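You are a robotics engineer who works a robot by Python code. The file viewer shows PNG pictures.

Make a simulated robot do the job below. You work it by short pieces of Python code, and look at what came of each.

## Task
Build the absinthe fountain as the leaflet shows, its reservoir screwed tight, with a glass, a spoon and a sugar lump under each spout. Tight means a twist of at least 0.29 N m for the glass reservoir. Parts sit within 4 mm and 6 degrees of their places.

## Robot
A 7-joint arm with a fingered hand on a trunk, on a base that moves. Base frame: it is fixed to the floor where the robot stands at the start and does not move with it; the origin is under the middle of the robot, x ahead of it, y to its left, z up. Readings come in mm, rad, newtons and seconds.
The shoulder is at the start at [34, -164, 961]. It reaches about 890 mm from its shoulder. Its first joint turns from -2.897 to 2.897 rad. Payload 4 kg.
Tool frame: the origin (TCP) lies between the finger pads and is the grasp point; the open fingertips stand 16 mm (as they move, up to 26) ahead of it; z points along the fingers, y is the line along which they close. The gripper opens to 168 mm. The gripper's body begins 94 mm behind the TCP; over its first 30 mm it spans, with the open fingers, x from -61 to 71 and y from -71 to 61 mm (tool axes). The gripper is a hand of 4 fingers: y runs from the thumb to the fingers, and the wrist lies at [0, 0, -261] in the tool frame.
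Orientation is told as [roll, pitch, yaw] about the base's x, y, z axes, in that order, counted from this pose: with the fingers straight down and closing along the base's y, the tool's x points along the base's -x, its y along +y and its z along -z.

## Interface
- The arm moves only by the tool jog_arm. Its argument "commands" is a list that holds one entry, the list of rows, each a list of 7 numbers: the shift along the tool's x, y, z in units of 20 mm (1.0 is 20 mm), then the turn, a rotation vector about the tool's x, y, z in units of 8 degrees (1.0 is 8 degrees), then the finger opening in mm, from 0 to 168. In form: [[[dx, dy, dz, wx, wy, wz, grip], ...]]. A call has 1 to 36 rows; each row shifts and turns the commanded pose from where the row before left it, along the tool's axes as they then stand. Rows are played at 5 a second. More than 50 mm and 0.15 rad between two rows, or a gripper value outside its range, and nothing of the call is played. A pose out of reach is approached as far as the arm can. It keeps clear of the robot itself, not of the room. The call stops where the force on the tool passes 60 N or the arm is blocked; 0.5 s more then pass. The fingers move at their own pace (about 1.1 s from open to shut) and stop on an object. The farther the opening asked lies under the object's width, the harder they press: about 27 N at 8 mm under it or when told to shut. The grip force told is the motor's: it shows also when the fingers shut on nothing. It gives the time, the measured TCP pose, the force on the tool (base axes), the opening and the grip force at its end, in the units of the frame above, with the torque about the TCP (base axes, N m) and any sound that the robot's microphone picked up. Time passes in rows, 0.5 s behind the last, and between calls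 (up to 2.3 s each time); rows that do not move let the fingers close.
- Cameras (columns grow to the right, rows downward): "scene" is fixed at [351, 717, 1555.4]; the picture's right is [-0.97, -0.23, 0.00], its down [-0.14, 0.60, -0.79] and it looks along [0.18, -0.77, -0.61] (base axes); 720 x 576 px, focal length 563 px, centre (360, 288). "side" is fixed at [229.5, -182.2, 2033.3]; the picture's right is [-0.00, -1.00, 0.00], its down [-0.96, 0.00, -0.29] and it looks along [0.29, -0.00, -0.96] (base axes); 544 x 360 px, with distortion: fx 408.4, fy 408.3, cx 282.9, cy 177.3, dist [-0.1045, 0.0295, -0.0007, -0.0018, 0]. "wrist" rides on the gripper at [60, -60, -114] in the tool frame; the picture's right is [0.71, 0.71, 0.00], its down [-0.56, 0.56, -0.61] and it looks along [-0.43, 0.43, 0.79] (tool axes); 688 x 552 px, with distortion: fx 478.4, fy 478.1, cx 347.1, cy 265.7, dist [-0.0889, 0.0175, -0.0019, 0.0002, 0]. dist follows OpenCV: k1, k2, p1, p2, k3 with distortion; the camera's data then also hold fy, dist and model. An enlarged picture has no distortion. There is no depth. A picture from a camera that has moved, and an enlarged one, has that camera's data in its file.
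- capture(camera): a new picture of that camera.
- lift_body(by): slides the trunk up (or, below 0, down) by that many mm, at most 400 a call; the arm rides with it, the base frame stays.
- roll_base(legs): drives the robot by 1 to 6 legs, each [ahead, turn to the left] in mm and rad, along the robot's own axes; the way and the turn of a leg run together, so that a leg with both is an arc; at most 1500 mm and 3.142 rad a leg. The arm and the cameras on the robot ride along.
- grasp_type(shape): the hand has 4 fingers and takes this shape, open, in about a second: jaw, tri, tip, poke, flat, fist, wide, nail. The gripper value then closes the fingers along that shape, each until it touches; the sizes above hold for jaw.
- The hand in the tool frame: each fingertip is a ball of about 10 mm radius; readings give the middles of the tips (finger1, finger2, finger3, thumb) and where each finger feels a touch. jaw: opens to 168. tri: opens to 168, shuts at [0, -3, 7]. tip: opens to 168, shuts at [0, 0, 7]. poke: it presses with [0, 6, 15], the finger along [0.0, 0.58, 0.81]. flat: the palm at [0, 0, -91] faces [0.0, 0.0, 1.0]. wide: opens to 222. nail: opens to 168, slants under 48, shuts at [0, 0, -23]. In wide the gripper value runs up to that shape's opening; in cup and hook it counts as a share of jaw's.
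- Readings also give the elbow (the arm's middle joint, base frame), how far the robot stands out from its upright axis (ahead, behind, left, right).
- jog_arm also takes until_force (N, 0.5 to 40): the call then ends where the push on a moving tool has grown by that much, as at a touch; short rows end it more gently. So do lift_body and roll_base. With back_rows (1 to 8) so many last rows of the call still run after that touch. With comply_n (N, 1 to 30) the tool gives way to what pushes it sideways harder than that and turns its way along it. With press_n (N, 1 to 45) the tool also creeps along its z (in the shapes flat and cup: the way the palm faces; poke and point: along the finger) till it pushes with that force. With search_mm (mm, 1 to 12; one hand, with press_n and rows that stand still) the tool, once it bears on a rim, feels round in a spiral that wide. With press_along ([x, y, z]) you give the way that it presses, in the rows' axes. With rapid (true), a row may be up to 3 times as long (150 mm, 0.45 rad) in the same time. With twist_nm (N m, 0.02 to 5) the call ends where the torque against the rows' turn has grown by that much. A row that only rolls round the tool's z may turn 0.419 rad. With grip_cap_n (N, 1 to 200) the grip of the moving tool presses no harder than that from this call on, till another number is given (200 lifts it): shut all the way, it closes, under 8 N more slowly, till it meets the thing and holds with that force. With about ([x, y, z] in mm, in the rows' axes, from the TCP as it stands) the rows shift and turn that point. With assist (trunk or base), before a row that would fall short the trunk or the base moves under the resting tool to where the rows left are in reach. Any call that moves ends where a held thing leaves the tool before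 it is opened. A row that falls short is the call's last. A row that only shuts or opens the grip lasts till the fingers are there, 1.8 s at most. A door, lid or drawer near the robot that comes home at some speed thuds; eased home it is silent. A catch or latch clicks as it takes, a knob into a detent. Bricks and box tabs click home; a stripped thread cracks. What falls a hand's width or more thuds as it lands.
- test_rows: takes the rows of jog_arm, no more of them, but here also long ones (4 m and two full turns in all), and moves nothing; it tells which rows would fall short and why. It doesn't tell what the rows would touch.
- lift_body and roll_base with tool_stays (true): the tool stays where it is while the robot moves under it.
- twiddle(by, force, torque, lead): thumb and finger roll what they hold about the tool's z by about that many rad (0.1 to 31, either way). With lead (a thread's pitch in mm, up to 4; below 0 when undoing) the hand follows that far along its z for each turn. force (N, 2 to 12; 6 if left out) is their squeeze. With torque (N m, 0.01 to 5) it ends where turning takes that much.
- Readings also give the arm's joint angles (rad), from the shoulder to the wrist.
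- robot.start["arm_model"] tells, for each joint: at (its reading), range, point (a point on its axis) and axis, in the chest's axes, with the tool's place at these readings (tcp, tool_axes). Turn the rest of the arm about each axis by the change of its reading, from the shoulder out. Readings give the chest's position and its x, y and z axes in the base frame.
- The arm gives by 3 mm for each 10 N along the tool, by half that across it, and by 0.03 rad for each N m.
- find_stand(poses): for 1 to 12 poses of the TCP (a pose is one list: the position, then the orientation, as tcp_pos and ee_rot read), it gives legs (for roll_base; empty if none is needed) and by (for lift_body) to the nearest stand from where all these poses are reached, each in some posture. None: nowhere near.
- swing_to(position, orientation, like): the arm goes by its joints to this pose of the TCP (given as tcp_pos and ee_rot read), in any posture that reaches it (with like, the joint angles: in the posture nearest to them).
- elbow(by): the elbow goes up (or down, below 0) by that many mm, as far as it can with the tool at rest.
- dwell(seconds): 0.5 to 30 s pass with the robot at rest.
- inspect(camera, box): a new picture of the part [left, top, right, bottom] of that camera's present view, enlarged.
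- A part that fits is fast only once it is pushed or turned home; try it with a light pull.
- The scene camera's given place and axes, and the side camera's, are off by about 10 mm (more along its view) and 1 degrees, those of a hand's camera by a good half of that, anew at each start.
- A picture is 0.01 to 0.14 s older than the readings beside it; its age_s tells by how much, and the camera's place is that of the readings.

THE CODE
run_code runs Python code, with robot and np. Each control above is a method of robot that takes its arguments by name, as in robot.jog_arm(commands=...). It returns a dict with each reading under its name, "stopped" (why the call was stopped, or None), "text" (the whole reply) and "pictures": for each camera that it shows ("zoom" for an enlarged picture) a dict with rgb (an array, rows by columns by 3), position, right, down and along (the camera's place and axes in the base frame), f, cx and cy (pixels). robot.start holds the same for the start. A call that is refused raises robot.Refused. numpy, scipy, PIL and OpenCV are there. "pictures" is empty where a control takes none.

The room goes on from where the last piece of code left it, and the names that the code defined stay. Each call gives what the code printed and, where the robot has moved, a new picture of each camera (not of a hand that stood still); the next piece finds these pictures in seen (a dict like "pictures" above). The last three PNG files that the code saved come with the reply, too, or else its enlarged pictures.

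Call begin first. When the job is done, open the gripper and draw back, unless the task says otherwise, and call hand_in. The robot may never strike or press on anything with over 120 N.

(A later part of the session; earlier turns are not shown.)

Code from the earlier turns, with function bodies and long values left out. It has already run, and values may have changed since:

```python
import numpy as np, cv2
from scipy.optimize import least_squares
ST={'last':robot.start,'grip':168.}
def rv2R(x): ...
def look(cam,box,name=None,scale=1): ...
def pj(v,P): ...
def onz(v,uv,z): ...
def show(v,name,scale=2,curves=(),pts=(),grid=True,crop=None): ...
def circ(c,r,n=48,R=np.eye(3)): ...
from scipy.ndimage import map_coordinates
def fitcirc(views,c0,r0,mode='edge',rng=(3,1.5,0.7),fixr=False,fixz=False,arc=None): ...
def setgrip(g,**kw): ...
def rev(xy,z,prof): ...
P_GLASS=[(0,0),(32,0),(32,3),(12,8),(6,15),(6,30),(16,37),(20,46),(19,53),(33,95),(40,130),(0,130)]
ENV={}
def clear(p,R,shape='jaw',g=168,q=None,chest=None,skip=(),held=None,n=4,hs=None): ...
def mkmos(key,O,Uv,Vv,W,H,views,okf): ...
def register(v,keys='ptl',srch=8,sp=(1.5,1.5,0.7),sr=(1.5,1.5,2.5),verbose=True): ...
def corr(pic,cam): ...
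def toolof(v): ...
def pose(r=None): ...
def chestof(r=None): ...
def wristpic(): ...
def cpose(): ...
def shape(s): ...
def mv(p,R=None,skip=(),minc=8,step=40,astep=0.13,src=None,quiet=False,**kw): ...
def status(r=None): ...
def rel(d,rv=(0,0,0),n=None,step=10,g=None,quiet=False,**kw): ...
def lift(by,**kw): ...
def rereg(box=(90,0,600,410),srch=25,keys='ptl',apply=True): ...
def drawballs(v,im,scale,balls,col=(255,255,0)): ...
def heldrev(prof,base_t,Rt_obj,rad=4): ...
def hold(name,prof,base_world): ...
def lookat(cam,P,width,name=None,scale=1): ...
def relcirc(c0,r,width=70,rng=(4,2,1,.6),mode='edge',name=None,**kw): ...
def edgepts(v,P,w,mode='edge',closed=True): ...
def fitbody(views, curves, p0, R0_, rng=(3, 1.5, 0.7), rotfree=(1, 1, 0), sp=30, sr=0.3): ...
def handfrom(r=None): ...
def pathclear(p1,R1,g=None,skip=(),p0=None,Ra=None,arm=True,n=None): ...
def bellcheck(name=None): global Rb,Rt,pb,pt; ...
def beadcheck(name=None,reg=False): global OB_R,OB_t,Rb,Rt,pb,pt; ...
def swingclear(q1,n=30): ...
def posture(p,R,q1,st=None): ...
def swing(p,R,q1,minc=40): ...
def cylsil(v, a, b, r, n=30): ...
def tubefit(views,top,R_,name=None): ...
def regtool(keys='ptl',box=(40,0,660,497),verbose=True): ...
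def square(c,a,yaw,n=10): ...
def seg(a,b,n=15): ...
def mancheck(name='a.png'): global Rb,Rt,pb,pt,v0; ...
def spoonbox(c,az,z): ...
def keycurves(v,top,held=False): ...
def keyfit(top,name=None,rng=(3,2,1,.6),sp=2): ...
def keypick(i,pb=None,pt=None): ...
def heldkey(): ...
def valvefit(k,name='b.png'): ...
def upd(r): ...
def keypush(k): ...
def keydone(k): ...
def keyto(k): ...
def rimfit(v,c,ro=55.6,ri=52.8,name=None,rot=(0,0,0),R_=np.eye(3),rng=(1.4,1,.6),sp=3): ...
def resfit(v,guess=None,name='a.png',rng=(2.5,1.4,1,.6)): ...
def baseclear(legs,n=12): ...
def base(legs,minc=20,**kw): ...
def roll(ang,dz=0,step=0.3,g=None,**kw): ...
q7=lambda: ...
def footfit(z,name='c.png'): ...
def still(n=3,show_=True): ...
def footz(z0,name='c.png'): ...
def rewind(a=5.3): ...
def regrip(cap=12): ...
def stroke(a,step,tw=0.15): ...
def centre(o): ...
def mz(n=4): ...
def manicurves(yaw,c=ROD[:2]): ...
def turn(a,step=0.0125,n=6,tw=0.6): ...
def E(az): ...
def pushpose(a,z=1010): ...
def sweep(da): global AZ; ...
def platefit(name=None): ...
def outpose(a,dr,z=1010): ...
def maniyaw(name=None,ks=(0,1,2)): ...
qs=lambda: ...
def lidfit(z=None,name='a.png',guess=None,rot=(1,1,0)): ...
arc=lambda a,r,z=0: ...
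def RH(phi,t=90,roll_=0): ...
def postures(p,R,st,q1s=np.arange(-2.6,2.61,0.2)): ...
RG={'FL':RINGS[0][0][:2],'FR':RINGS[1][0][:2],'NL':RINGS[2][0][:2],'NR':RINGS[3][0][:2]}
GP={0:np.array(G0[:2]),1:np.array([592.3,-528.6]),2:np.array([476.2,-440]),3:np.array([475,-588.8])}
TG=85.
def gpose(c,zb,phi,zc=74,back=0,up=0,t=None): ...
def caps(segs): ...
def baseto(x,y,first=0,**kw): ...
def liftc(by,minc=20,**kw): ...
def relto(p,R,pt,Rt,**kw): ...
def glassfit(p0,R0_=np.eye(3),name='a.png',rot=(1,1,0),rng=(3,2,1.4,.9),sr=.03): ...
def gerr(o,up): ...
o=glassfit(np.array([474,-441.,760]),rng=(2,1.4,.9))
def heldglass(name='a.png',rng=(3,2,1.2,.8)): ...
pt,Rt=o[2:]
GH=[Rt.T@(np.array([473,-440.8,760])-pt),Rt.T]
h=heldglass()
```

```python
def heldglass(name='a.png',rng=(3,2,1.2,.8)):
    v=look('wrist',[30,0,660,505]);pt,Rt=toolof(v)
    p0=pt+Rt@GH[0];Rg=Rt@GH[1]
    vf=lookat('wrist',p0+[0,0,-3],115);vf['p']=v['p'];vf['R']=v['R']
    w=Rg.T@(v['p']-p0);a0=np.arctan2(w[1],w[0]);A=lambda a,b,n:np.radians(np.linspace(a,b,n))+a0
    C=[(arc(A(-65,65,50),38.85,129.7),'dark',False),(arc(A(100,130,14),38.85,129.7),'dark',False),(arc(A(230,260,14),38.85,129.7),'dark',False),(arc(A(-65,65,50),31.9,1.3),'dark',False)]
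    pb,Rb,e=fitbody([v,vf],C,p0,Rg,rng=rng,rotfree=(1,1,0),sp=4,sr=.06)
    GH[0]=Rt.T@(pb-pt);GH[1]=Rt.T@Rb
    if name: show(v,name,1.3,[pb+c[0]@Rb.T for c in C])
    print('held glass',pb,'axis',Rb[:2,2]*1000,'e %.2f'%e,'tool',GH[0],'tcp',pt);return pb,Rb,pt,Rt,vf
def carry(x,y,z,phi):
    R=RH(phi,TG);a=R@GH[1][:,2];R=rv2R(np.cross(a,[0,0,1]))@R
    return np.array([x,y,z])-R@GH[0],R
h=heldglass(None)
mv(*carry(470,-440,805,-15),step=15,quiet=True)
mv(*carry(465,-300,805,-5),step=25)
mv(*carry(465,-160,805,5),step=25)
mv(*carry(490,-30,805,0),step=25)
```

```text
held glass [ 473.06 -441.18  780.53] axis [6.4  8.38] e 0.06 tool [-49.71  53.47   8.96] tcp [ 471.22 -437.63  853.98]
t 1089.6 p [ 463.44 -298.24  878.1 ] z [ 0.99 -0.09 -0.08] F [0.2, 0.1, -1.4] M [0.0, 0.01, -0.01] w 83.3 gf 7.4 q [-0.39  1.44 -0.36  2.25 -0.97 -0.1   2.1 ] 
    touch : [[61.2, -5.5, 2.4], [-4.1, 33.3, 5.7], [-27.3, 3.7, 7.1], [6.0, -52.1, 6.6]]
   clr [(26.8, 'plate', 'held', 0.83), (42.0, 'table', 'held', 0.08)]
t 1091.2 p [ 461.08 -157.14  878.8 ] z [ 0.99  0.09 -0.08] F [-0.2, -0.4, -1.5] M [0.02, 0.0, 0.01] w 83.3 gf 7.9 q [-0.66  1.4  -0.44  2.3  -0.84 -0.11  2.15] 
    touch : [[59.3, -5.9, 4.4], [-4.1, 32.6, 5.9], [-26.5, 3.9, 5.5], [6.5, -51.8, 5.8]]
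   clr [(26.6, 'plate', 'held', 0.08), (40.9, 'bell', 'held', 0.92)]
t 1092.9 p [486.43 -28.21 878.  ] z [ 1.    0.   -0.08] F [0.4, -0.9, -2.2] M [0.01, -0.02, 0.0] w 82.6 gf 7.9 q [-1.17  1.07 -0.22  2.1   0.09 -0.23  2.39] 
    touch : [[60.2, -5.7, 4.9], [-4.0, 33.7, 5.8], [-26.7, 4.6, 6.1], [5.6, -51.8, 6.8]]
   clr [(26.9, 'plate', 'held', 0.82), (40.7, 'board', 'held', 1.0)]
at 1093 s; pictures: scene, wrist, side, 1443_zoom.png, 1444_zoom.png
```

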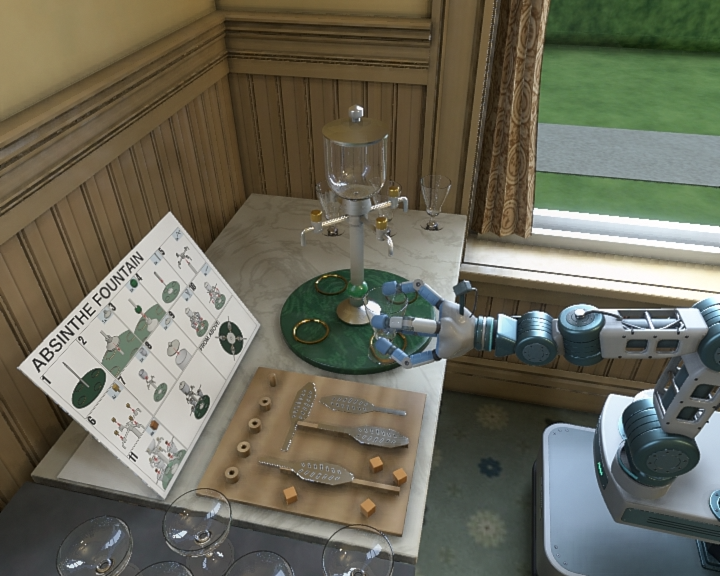

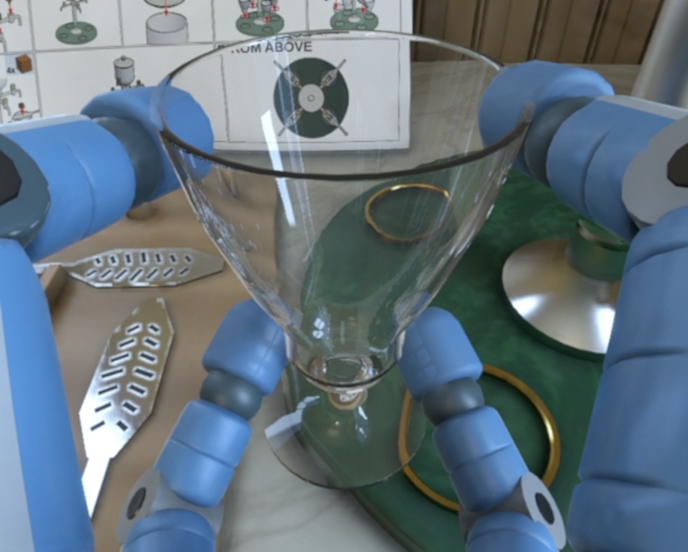

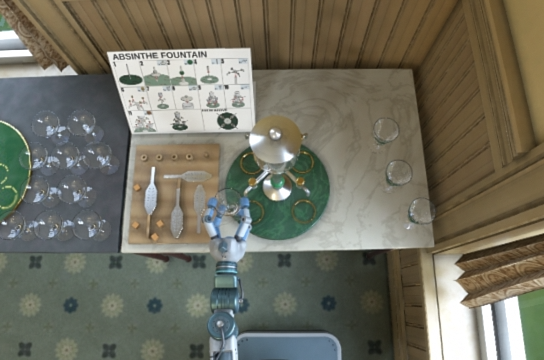

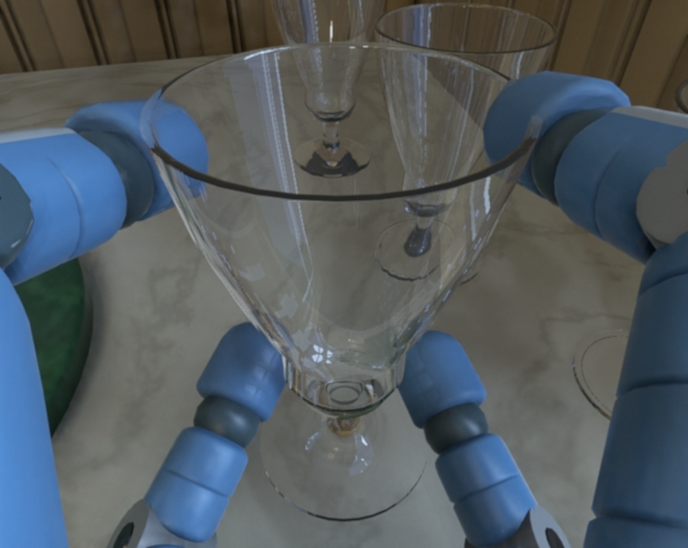

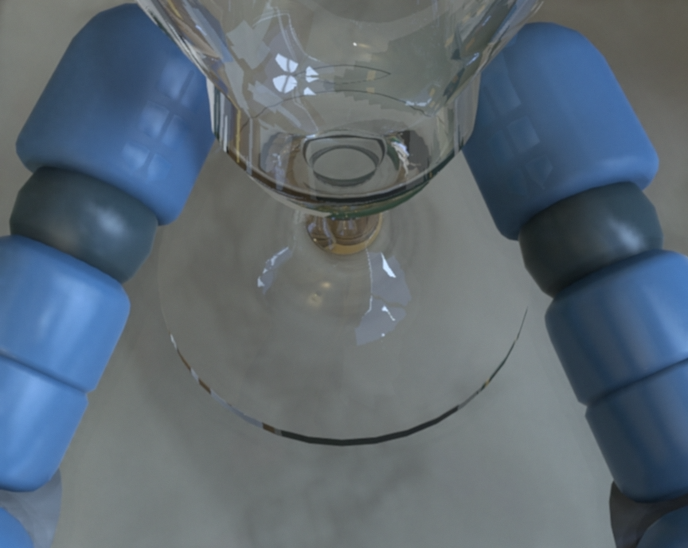

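```python
mv(*carry(570,-20,803,-18),step=20)
mv(*carry(630,-60,795,-33),step=15)
mv(*carry(*RG['FL'],791,-37),step=10)
def ringview(k):
    h=heldglass(None);pb,Rb,pt,Rt,vf=h;w=vf['p']-pb;a0=np.arctan2(w[1],w[0]);A=lambda a,b,n:np.radians(np.linspace(a,b,n))+a0
    vr=lookat('wrist',np.array([*pb[:2],780]),125);vr['p']=vf['p'];vr['R']=vf['R']
    show(vr,'a.png',1.4,[pb+circ([0,0,1.3],31.9,60)@Rb.T,circ([*RG[k],782.15],35.3,60)])
    vc=lookat('scene',[*RG[k],790],130);show(vc,'c.png',1.3,[circ([*RG[k],pb[2]+1.3],31.9,60)])
    return h,vr,vc
h,vr,vc=ringview('FL')
```

```text
t 1094.3 p [568.82 -17.32 876.5 ] z [ 0.95 -0.31 -0.08] F [-0.7, -1.2, -2.8] M [-0.03, -0.08, -0.02] w 82.8 gf 8.4 q [-1.22  0.79  0.29  1.54  0.74 -0.1   2.53] 
    touch : [[60.2, -6.7, 5.0], [-4.1, 32.8, 5.4], [-27.4, 4.1, 6.3], [5.9, -52.5, 6.0]]
   clr [(24.9, 'plate', 'held', 1.0), (34.6, 'board', 'held', 1.0)]
t 1095.8 p [628.46 -56.55 868.9 ] z [ 0.83 -0.55 -0.08] F [-1.2, -0.9, -2.0] M [-0.03, 0.02, -0.02] w 82.7 gf 8.1 q [-1.    0.53  0.67  0.97  1.05  0.04  2.43] 
    touch : [[59.8, -5.8, 4.6], [-4.0, 33.1, 6.5], [-27.9, 4.0, 5.8], [5.4, -51.4, 5.5]]
   clr [(16.9, 'plate', 'held', 1.0), (32.9, 'table', 'held', 1.0)]
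t 1097.1 p [654.09 -79.42 864.9 ] z [ 0.8  -0.6  -0.08] F [0.3, -0.2, -1.7] M [0.02, -0.02, 0.0] w 82.7 gf 8.3 q [-0.86  0.39  0.81  0.74  1.11  0.09  2.34] 
    touch : [[60.0, -6.6, 4.6], [-3.6, 32.7, 6.8], [-25.7, 4.6, 5.5], [6.1, -51.8, 5.9]]
   clr [(12.9, 'plate', 'held', 1.0), (28.9, 'table', 'held', 1.0)]
held glass [652.17 -80.29 792.65] axis [  7.8  -12.01] e 0.17 tool [-49.92  51.79   4.13] tcp [654.05 -80.14 864.68]
at 1097 s; pictures: scene, wrist, side, a.png, c.png
```

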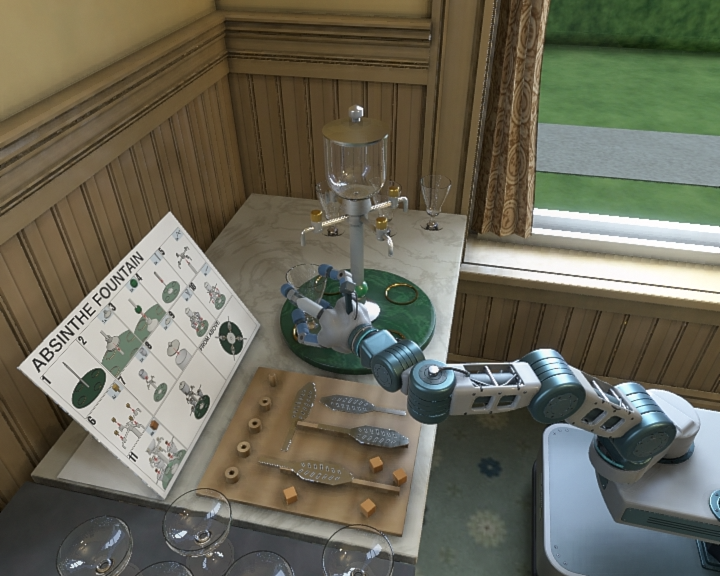

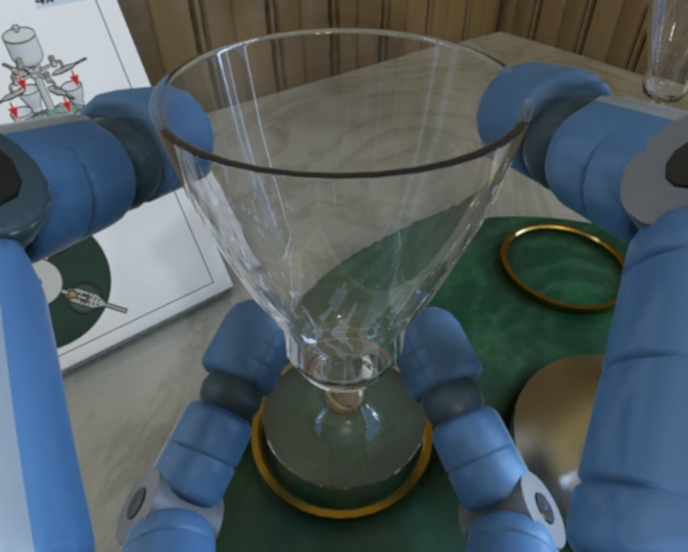

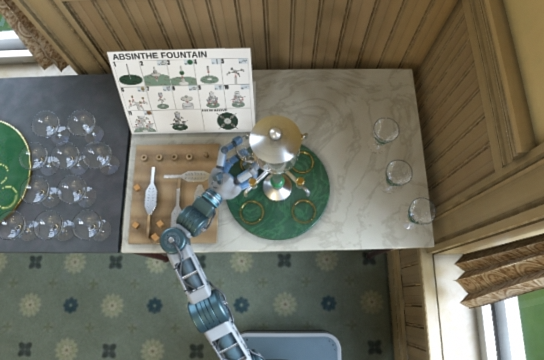

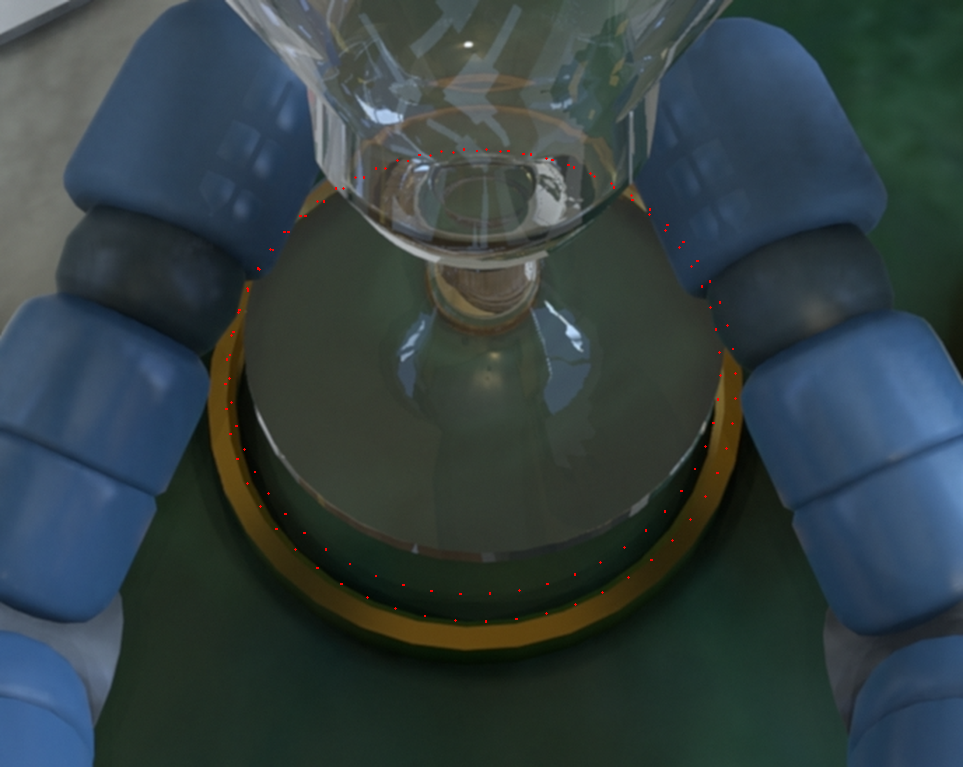

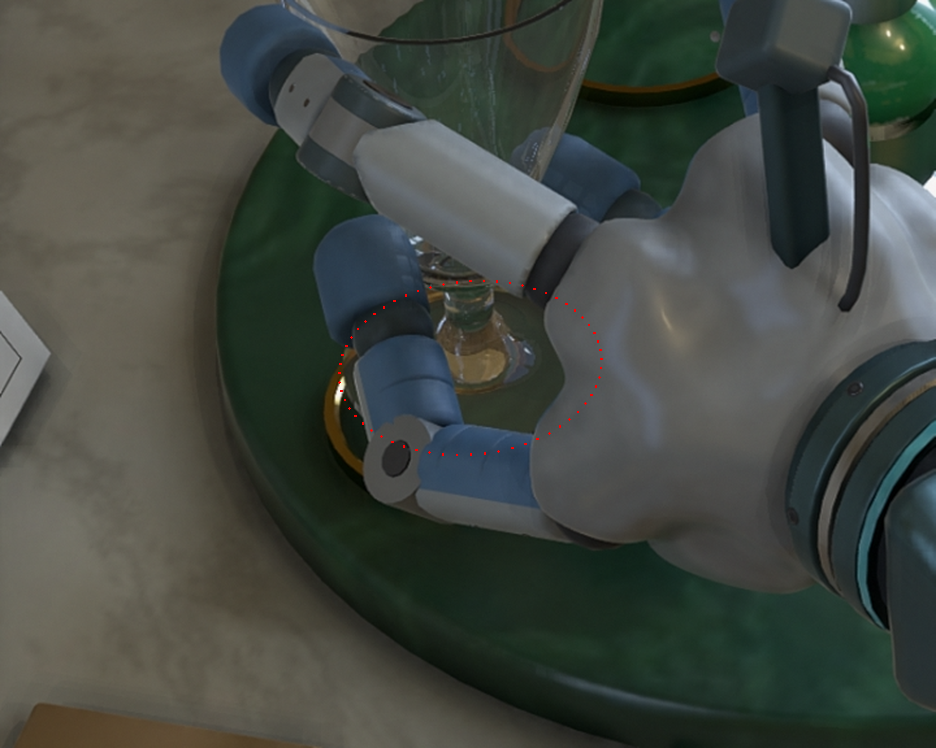

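```python
GH0=[np.array([-49.71,53.47,8.96]),None]
def heldglass(name='a.png',rng=(2,1.2,.8),plate=False):
    v=look('wrist',[30,0,660,505]);pt,Rt=toolof(v)
    p0=pt+Rt@GH[0];Rg=Rt@GH[1]
    vf=lookat('wrist',p0+[0,0,-6],125);vf['p']=v['p'];vf['R']=v['R']
    w=Rg.T@(v['p']-p0);a0=np.arctan2(w[1],w[0]);A=lambda a,b,n:np.radians(np.linspace(a,b,n))+a0
    C=[(arc(A(-65,65,50),38.85,129.7),'dark',False),(arc(A(100,130,14),38.85,129.7),'dark',False),(arc(A(230,260,14),38.85,129.7),'dark',False)]
    C+=[(arc(A(-70,70,50),32.0,0.),'edge',False),(arc(A(80,115,14),32.0,2.),'edge',False),(arc(A(245,280,14),32.0,2.),'edge',False)] if plate else [(arc(A(-65,65,50),31.9,1.3),'dark',False)]
    pb,Rb,e=fitbody([v,vf],C,p0,Rg,rng=rng,rotfree=(1,1,0),sp=4,sr=.06)
    GH[0]=Rt.T@(pb-pt);GH[1]=Rt.T@Rb
    if name: show(v,name,1.3,[pb+c[0]@Rb.T for c in C])
    print('held glass',pb,'axis',Rb[:2,2]*1000,'e %.2f'%e,'tool',GH[0],'tcp',pt);return pb,Rb,pt,Rt,vf,[pb+c[0]@Rb.T for c in C]
def goldmid(v,c,r=35.3,a0=0,span=100,w=4):
    I=np.asarray(v['pic']['rgb']).astype(float);g=cv2.GaussianBlur(((I[...,0]-I[...,2])/(I.sum(2)+20)).astype(np.float32),(0,0),.8)
    a=a0+np.radians(np.linspace(-span,span,80));s=np.arange(-w,w+.01,.05);U_=[];A_=[];W=[]
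    for ai in a:
        u=pj(v,c+np.outer(r+s,[np.cos(ai),np.sin(ai),0]));y=map_coordinates(g,[u[:,1],u[:,0]],order=1);m=y>max(0.2,y.max()*.6)
        if m.sum()<30 or m[0] or m[-1]: continue
        i=np.where(m)[0]
        if i[-1]-i[0]+1>m.sum()+3: continue
        U_.append(u[(i[0]+i[-1])//2]);A_.append(ai);W.append(m.sum()*.05)
    return np.array(U_),np.array(A_),np.array(W)
def ringfit(v,c0,a0):
    c=np.array(c0,float)
    for w in (6,4):
        u,a,W=goldmid(v,c,a0=a0,w=w);ok=abs(W-np.median(W))<.5
        f=lambda x:np.r_[(np.array([np.linalg.norm(onz(v,ui,x[2])[:2]-x[:2]) for ui in u[ok]])-35.3)/.1,(x[2]-c0[2])/1.5]
        o=least_squares(f,c,loss='soft_l1');c=o.x
    print('ring',c,'n',ok.sum(),'width %.2f'%np.median(W),'res %.2f'%(np.median(abs(o.fun))*.1));return c
def ringview(k):
    h=heldglass(None,plate=True);pb,Rb,pt,Rt,vf,C=h;w=vf['p']-pb;a0=np.arctan2(w[1],w[0])
    c=ringfit(vf,[pb[0],pb[1],782.5],a0)
    show(vf,'a.png',1.4,C+[circ(c,35.3,60)]);print('foot to ring',c-pb-[0,0,4.7])
    return h,c
pt,Rt=cpose();GH[0]=np.array([-49.7,53.4,9.3]);GH[1]=Rt.T@rv2R(np.cross([0,0,1],[.004,-.004,1]))
h,c=ringview('FL')
```

```text
held glass [655.44 -84.13 791.53] axis [-1.49  4.37] e 0.10 tool [-49.65  53.11   9.12] tcp [654.05 -80.14 864.68]
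ring [655.7  -82.98 779.03] n 51 width 3.10 res 0.05
foot to ring [  0.26   1.16 -17.2 ]
at 1097 s; pictures: a.png
```

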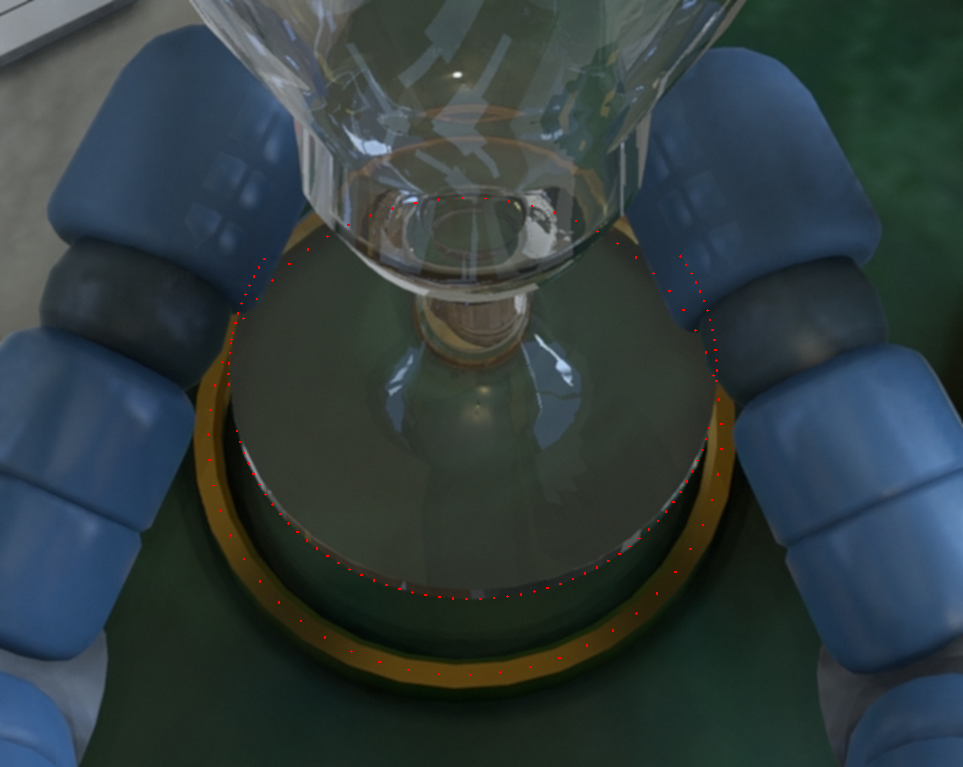

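```python
rel([-0.3,1.6,-7.5],step=2.5,until_force=2.5)
h,c=ringview('FL')
```

```text
t 1098.3 p [654.89 -77.92 856.4 ] z [ 0.8  -0.59 -0.08] F [0.4, 0.1, -1.6] M [0.03, -0.02, 0.01] w 82.7 gf 7.9 q [-0.88  0.41  0.81  0.76  1.11  0.08  2.36] 
    touch : [[59.8, -5.7, 5.3], [-4.8, 33.1, 6.5], [-26.9, 4.4, 5.9], [5.7, -52.1, 5.6]]
held glass [655.78 -82.16 784.38] axis [-0.83  0.73] e 0.08 tool [-49.65  53.09   9.06] tcp [654.5  -78.43 857.52]
ring [656.69 -83.25 778.26] n 50 width 3.20 res 0.05
foot to ring [  0.92  -1.1  -10.81]
at 1098 s; pictures: scene, wrist, side, a.png
```

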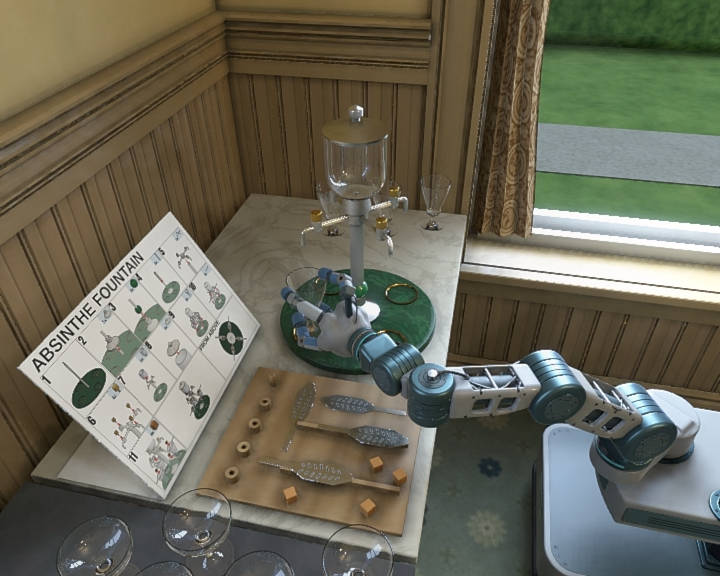

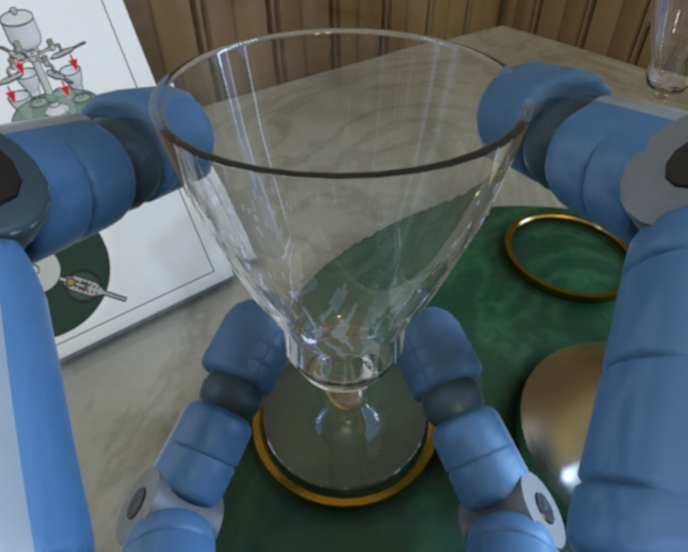

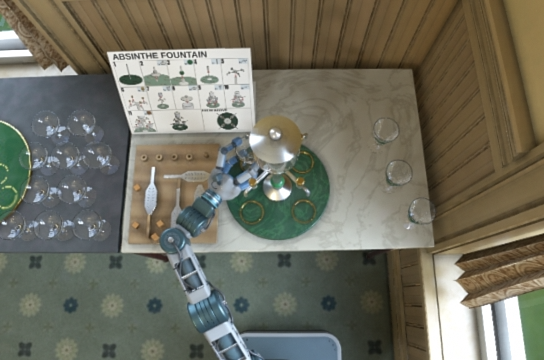

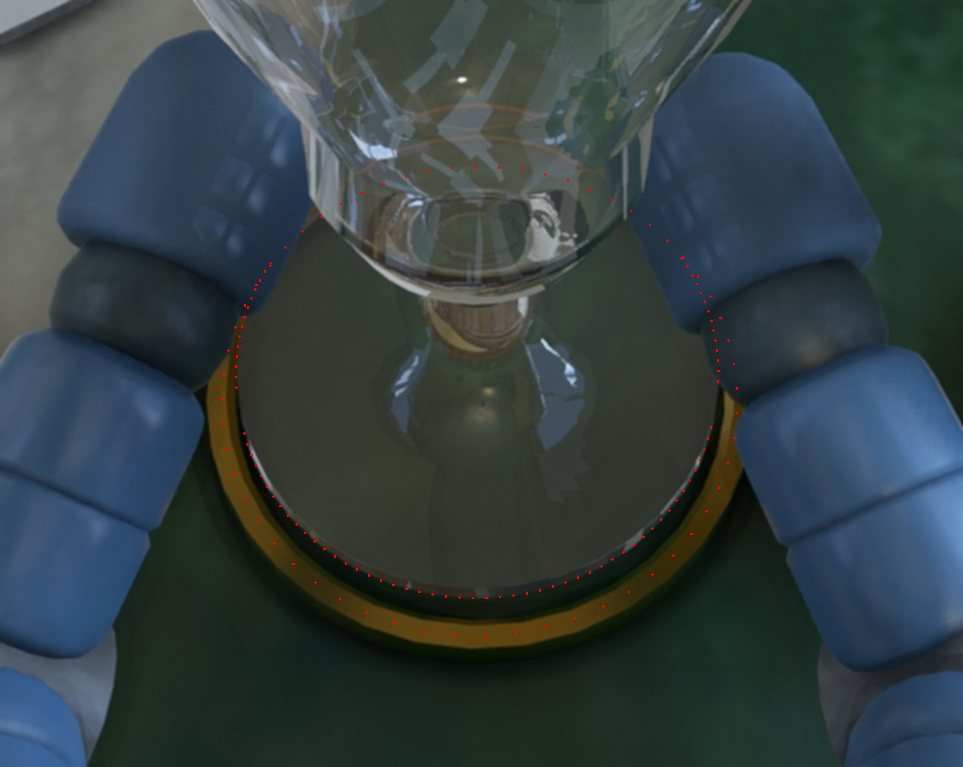

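```python
rel([0.3,-0.5,-1],n=1,quiet=True)
r=rel([0,0,-12],step=0.6,until_force=2);still(3)
h,c=ringview('FL')
```

```text
t 1102.5 p [654.69 -78.72 848.7 ] z [ 0.8  -0.6  -0.08] F [0.7, -0.1, -0.7] M [0.06, 0.01, 0.04] w 82.7 gf 7.6 q [-0.9   0.43  0.81  0.8   1.1   0.06  2.39] STOP: stopped in row 16: the force on the tool changed by as much as was asked; the commanded pose now lies on the row's line, as far along as the tool got
    touch : [[60.3, -6.3, 4.7], [-3.8, 33.0, 6.1], [-26.5, 3.8, 6.2], [5.9, -52.8, 6.4]]
    stopped in row 16 : the force on the tool changed by as much as was asked; the commanded pose now lies on the row's line, as far along as the tool got
t 1103.1 p [654.69 -79.02 848.8 ] z [ 0.8  -0.6  -0.08] F [0.54, -0.12, -1.92] M [0.02, -0.01, 0.0] w 82.7 gf 7.8 q [-0.9   0.43  0.81  0.8   1.1   0.06  2.39] 
    touch : [[59.9, -6.7, 5.4], [-3.9, 33.1, 5.9], [-27.0, 3.6, 6.2], [5.9, -51.7, 6.6]]
held glass [655.49 -82.98 776.03] axis [0.08 2.98] e 0.12 tool [-49.67  53.06   8.97] tcp [654.29 -79.12 849.15]
ring [656.94 -83.18 776.52] n 53 width 3.20 res 0.05
foot to ring [ 1.45 -0.2  -4.21]
at 1103 s; pictures: scene, wrist, side, a.png
```

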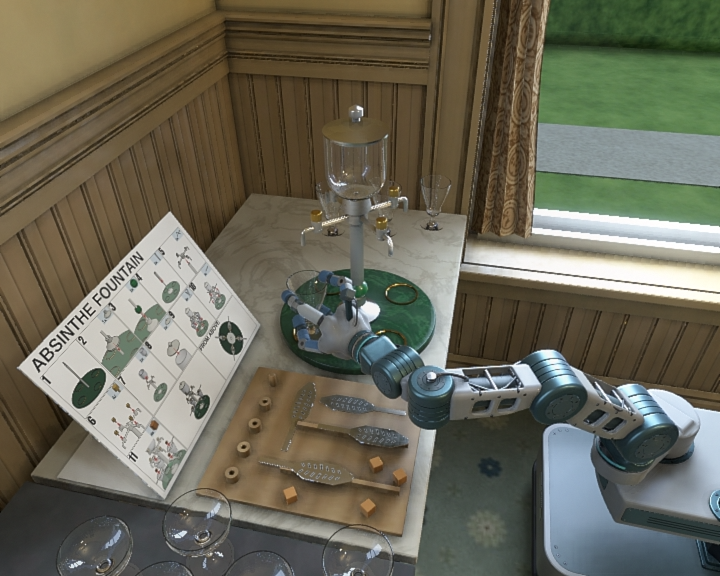

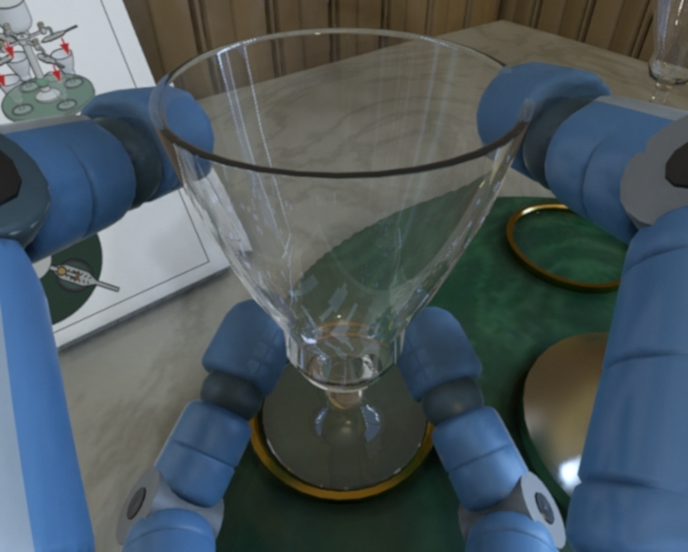

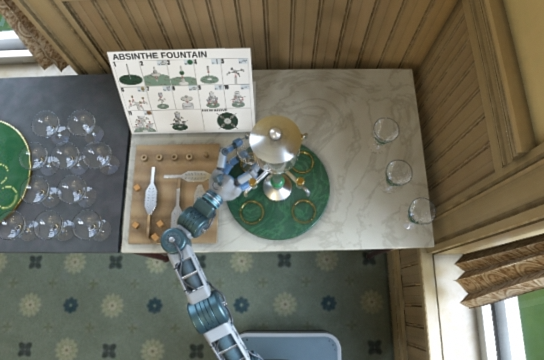

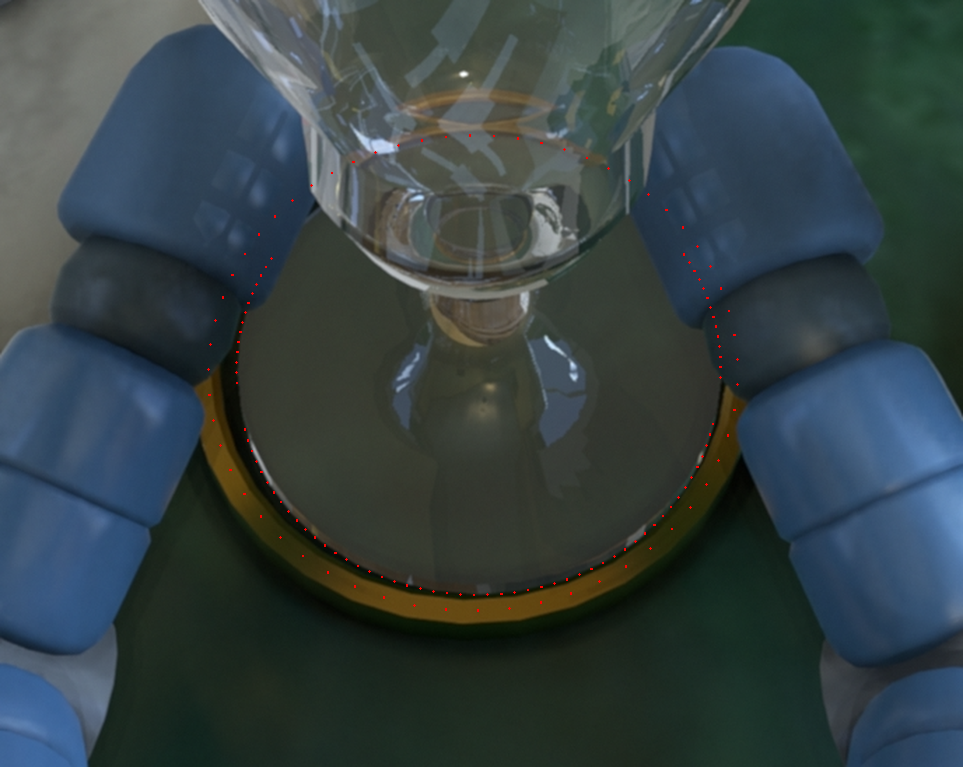

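```python
def rimscene(c,z0,name='c.png'):
    vc=lookat('scene',[*c[:2],z0-15],130)
    f=fitcirc([vc],[*c[:2],z0],38.85,'dark',rng=(4,2,1),fixr=True,fixz=True);o,d=vc['p'],f[0]-vc['p']
    hdir=d[:2]/np.linalg.norm(d[:2]);s=((np.array(c[:2])-o[:2])@hdir)/np.linalg.norm(d[:2]);P=o+s*d
    if name: show(vc,name,1.2,[circ(f[0],38.85,60)])
    print('rim (at ring distance)',P,'lateral',P[:2]-c[:2],'| at z0',f[0][:2]-c[:2],'e %.2f'%f[2]);return P
rimscene(RG['FL'],911,None)
rel([0.9,0.3,0],n=1,quiet=True)
r=rel([0,0,-9],step=0.5,until_force=2);still(3)
h,c=ringview('FL');rimscene(RG['FL'],908)
```

```text
rim (at ring distance) [655.36 -84.07 908.26] lateral [-0.45 -0.17] | at z0 [-1.76  3.25] e 0.10
t 1104.8 p [654.29 -77.42 848.4 ] z [ 0.8  -0.6  -0.08] F [0.0, -0.3, -0.1] M [-0.05, -0.05, 0.02] w 82.7 gf 8.4 q [-0.89  0.43  0.81  0.8   1.1   0.06  2.39] STOP: stopped in row 4: the force on the tool changed by as much as was asked; the commanded pose now lies on the row's line, as far along as the tool got
    touch : [[59.5, -6.4, 4.9], [-4.6, 32.5, 6.2], [-27.4, 3.5, 6.0], [5.3, -51.8, 5.9]]
    stopped in row 4 : the force on the tool changed by as much as was asked; the commanded pose now lies on the row's line, as far along as the tool got
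t 1105.5 p [654.29 -77.42 848.4 ] z [ 0.8  -0.6  -0.08] F [-0.46, -0.01, 0.61] M [-0.03, -0.09, 0.02] w 82.7 gf 8.0 q [-0.89  0.43  0.81  0.8   1.1   0.06  2.39] 
    touch : [[60.0, -6.9, 4.4], [-4.4, 32.4, 6.1], [-27.0, 4.2, 5.5], [6.2, -53.0, 6.2]]
held glass [655.66 -83.   777.01] axis [-2.83  5.08] e 0.08 tool [-49.52  52.92   9.16] tcp [654.2  -78.95 849.93]
ring [656.09 -83.7  777.62] n 54 width 3.25 res 0.05
foot to ring [ 0.43 -0.69 -4.09]
rim (at ring distance) [656.23 -83.74 907.66] lateral [0.42 0.16] | at z0 [0.26 0.59] e 0.11
at 1106 s; pictures: scene, wrist, side, a.png, c.png
```

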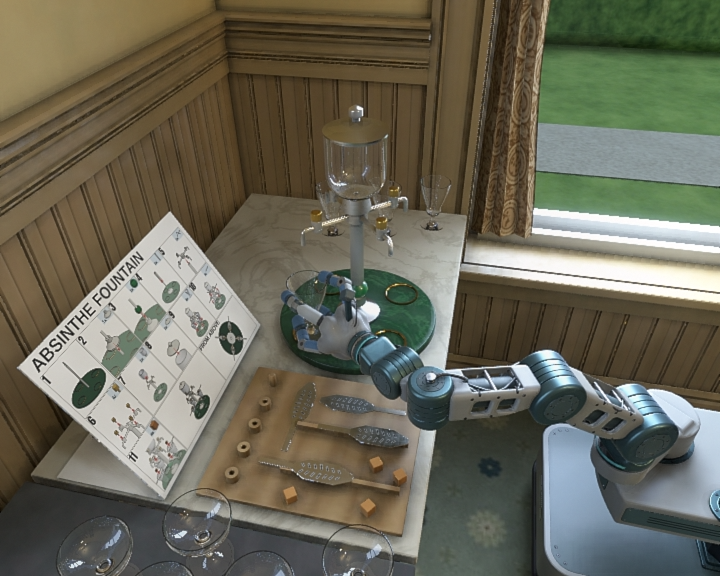

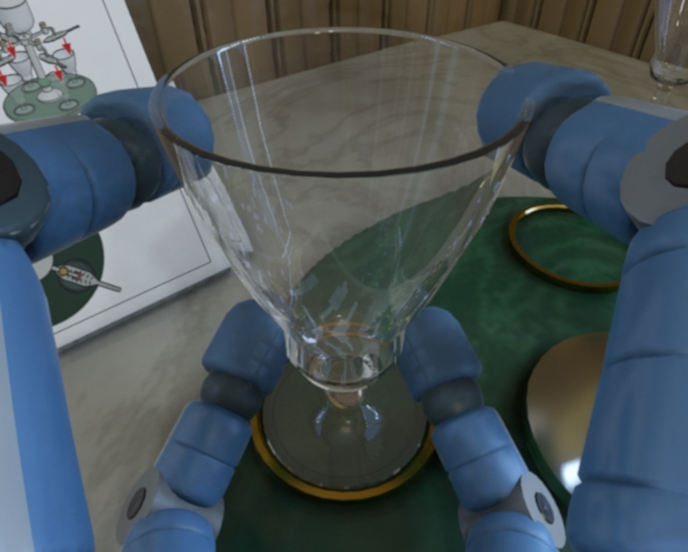

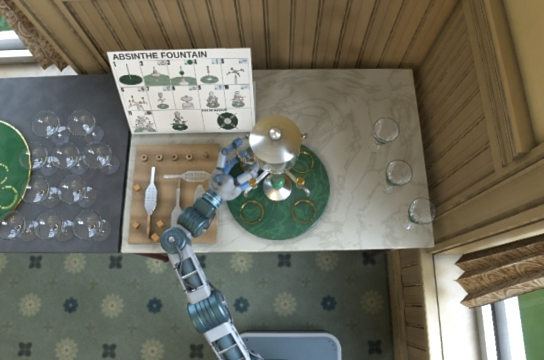

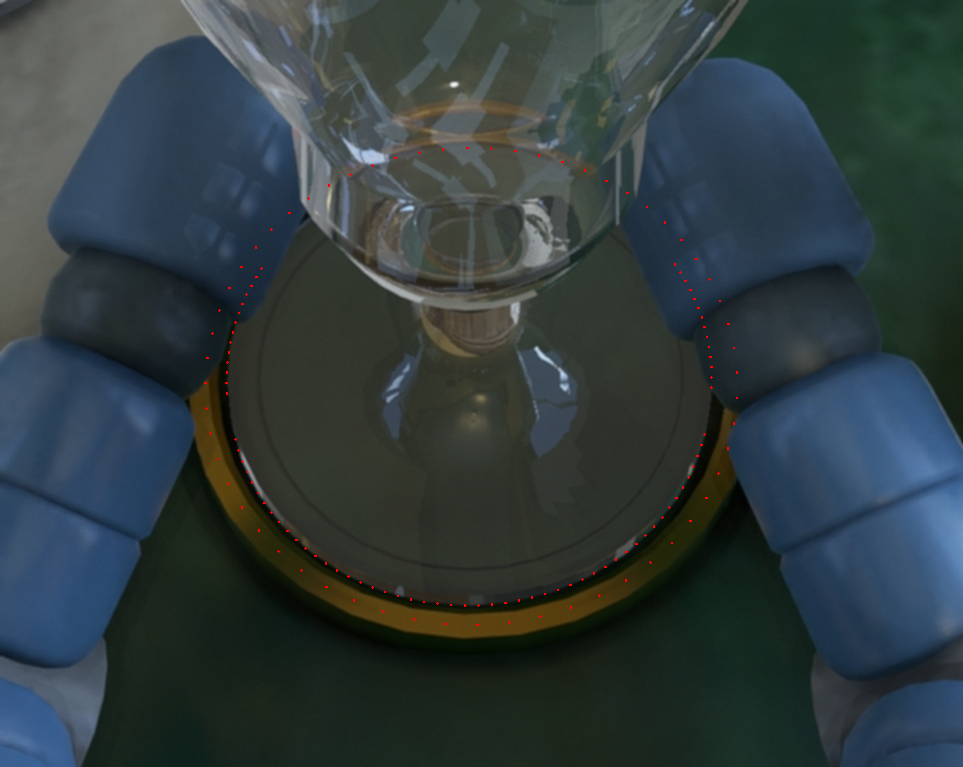

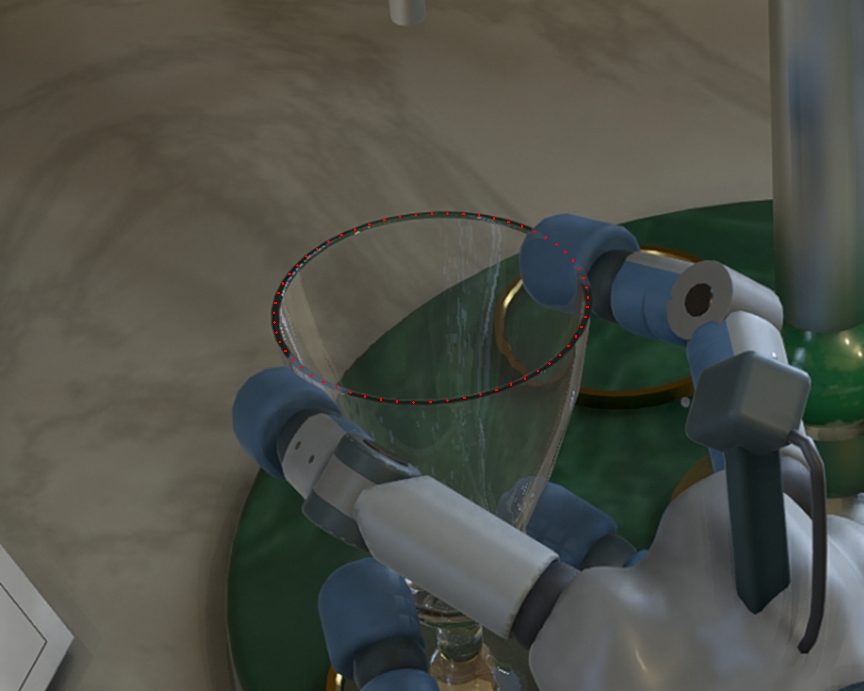

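```python
def release_glass(k,phi,back=75):
    pt,Rt=pose();lat=E(phi+90);off=(Rt@(GH[0]+GH[1][:,2]*110))@lat
    setgrip(127);ST['held']=None;ENV['g'+k]=rev(RG[k],778,P_GLASS)
    rel(lat*off+[0,0,3],n=2,quiet=True);setgrip(134)
    rel([0,0,7],n=2,quiet=True);setgrip(144)
    rel([0,0,8],n=2,quiet=True)
    p,R=pose();print(off,clear(p,R,q=np.array(ST['last']['joint angles']),hs=handfrom()))
    mv(p-E(phi)*back,step=10,minc=3,until_force=3)
release_glass('FL',-37)
rimscene(RG['FL'],907.7)
```

```text
-2.144337380954296 [(11.5, 'gFL', 'f1t'), (18.3, 'bell', 'f2t'), (21.6, 'plate', 'f2t'), (34.6, 'tube', 'f1t')]
t 1114.2 p [595.04 -33.99 867.6 ] z [ 0.8  -0.6  -0.08] F [0.2, 0.8, -0.1] M [0.02, 0.02, -0.04] w 143.9 gf 0.0 q [-1.05  0.47  0.69  0.95  1.21  0.05  2.42] 
   clr [(12.2, 'gFL', 'f1t', 0.14), (18.5, 'bell', 'f2t', 0.14)]
rim (at ring distance) [657.37 -83.3  907.77] lateral [1.57 0.61] | at z0 [1.6  0.52] e 0.10
at 1114 s; pictures: scene, wrist, side, c.png
```

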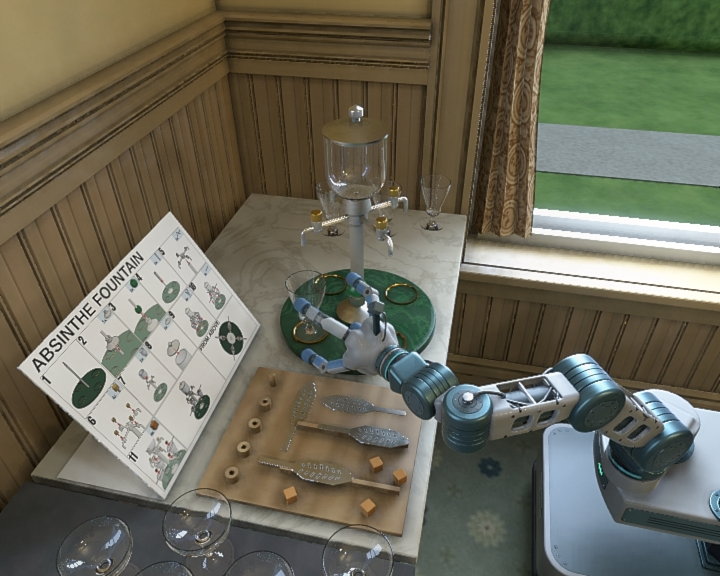

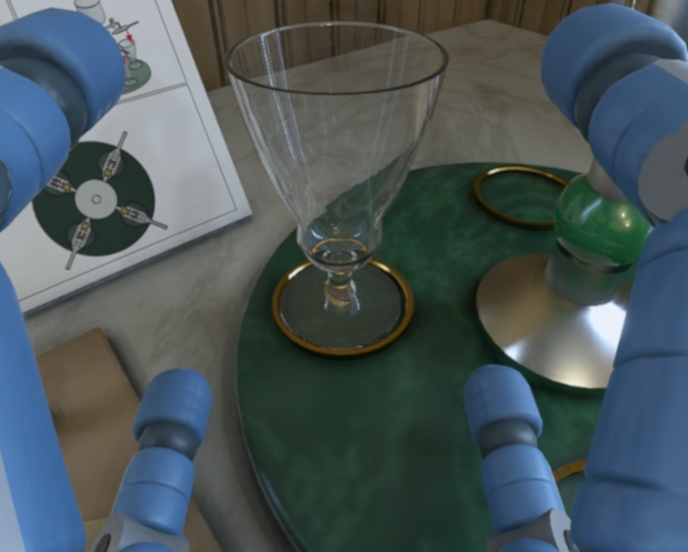

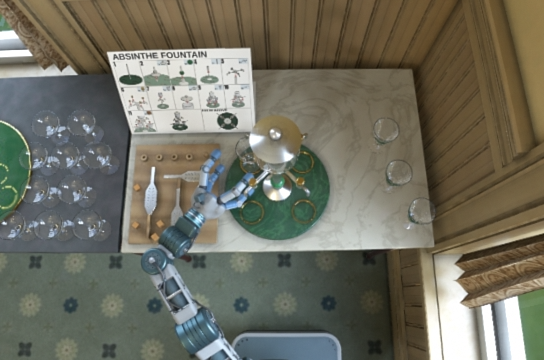

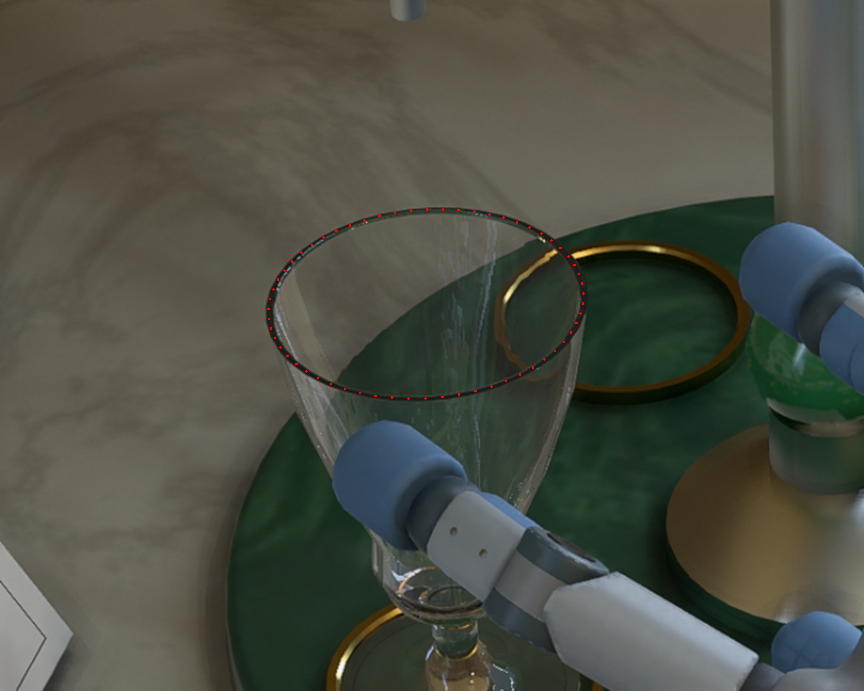

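```python
setgrip(110)
mv([540,-10,880],RH(-15,TG),step=25,quiet=True)
mv([470,-30,885],RH(0,TG),step=25,quiet=True)
mv([455,-160,885],RH(5,TG),step=30,quiet=True)
mv([440,-300,885],RH(-5,TG),step=30,quiet=True)
PH=-20
mv([400,-450,885],RH(PH,TG),step=30,quiet=True)
mv(*gpose(GP[3],762,PH,back=85,up=40),step=30)
setgrip(160)
o=glassfit(np.array([*GP[3],760.5]),rng=(5,3,2,1.4,.9));print(gerr(o,30))
print(pathclear(*gpose(GP[3],762,PH,up=30)))
```

```text
t 1124.0 p [ 391.45 -557.03  884.7 ] z [ 0.94 -0.34 -0.09] F [0.0, 0.0, 0.2] M [0.0, -0.04, 0.03] w 110.1 gf 0.0 q [ 0.16  1.35 -0.12  2.02 -1.15 -0.05  2.04] 
   clr [(50.4, 'glass3', 'f1t', 0.78), (62.8, 'table', 'f3d', 1.0)]
glass [ 473.38 -588.42  760.43] axis [-7.88  4.76] e 0.09 | tcp [ 390.14 -556.2   883.15] tool axis [ 0.94 -0.34 -0.09]
[ 77.85 -30.09 -18.28]
[(24.7, 'rightwall', 'f1t', 1.0), (30.3, 'table', 'f3t', 1.0), (31.1, 'glass3', 'f1t', 1.0), (51.9, 'glass1', 'tht', 1.0)]
at 1125 s; pictures: scene, wrist, side, a.png
```

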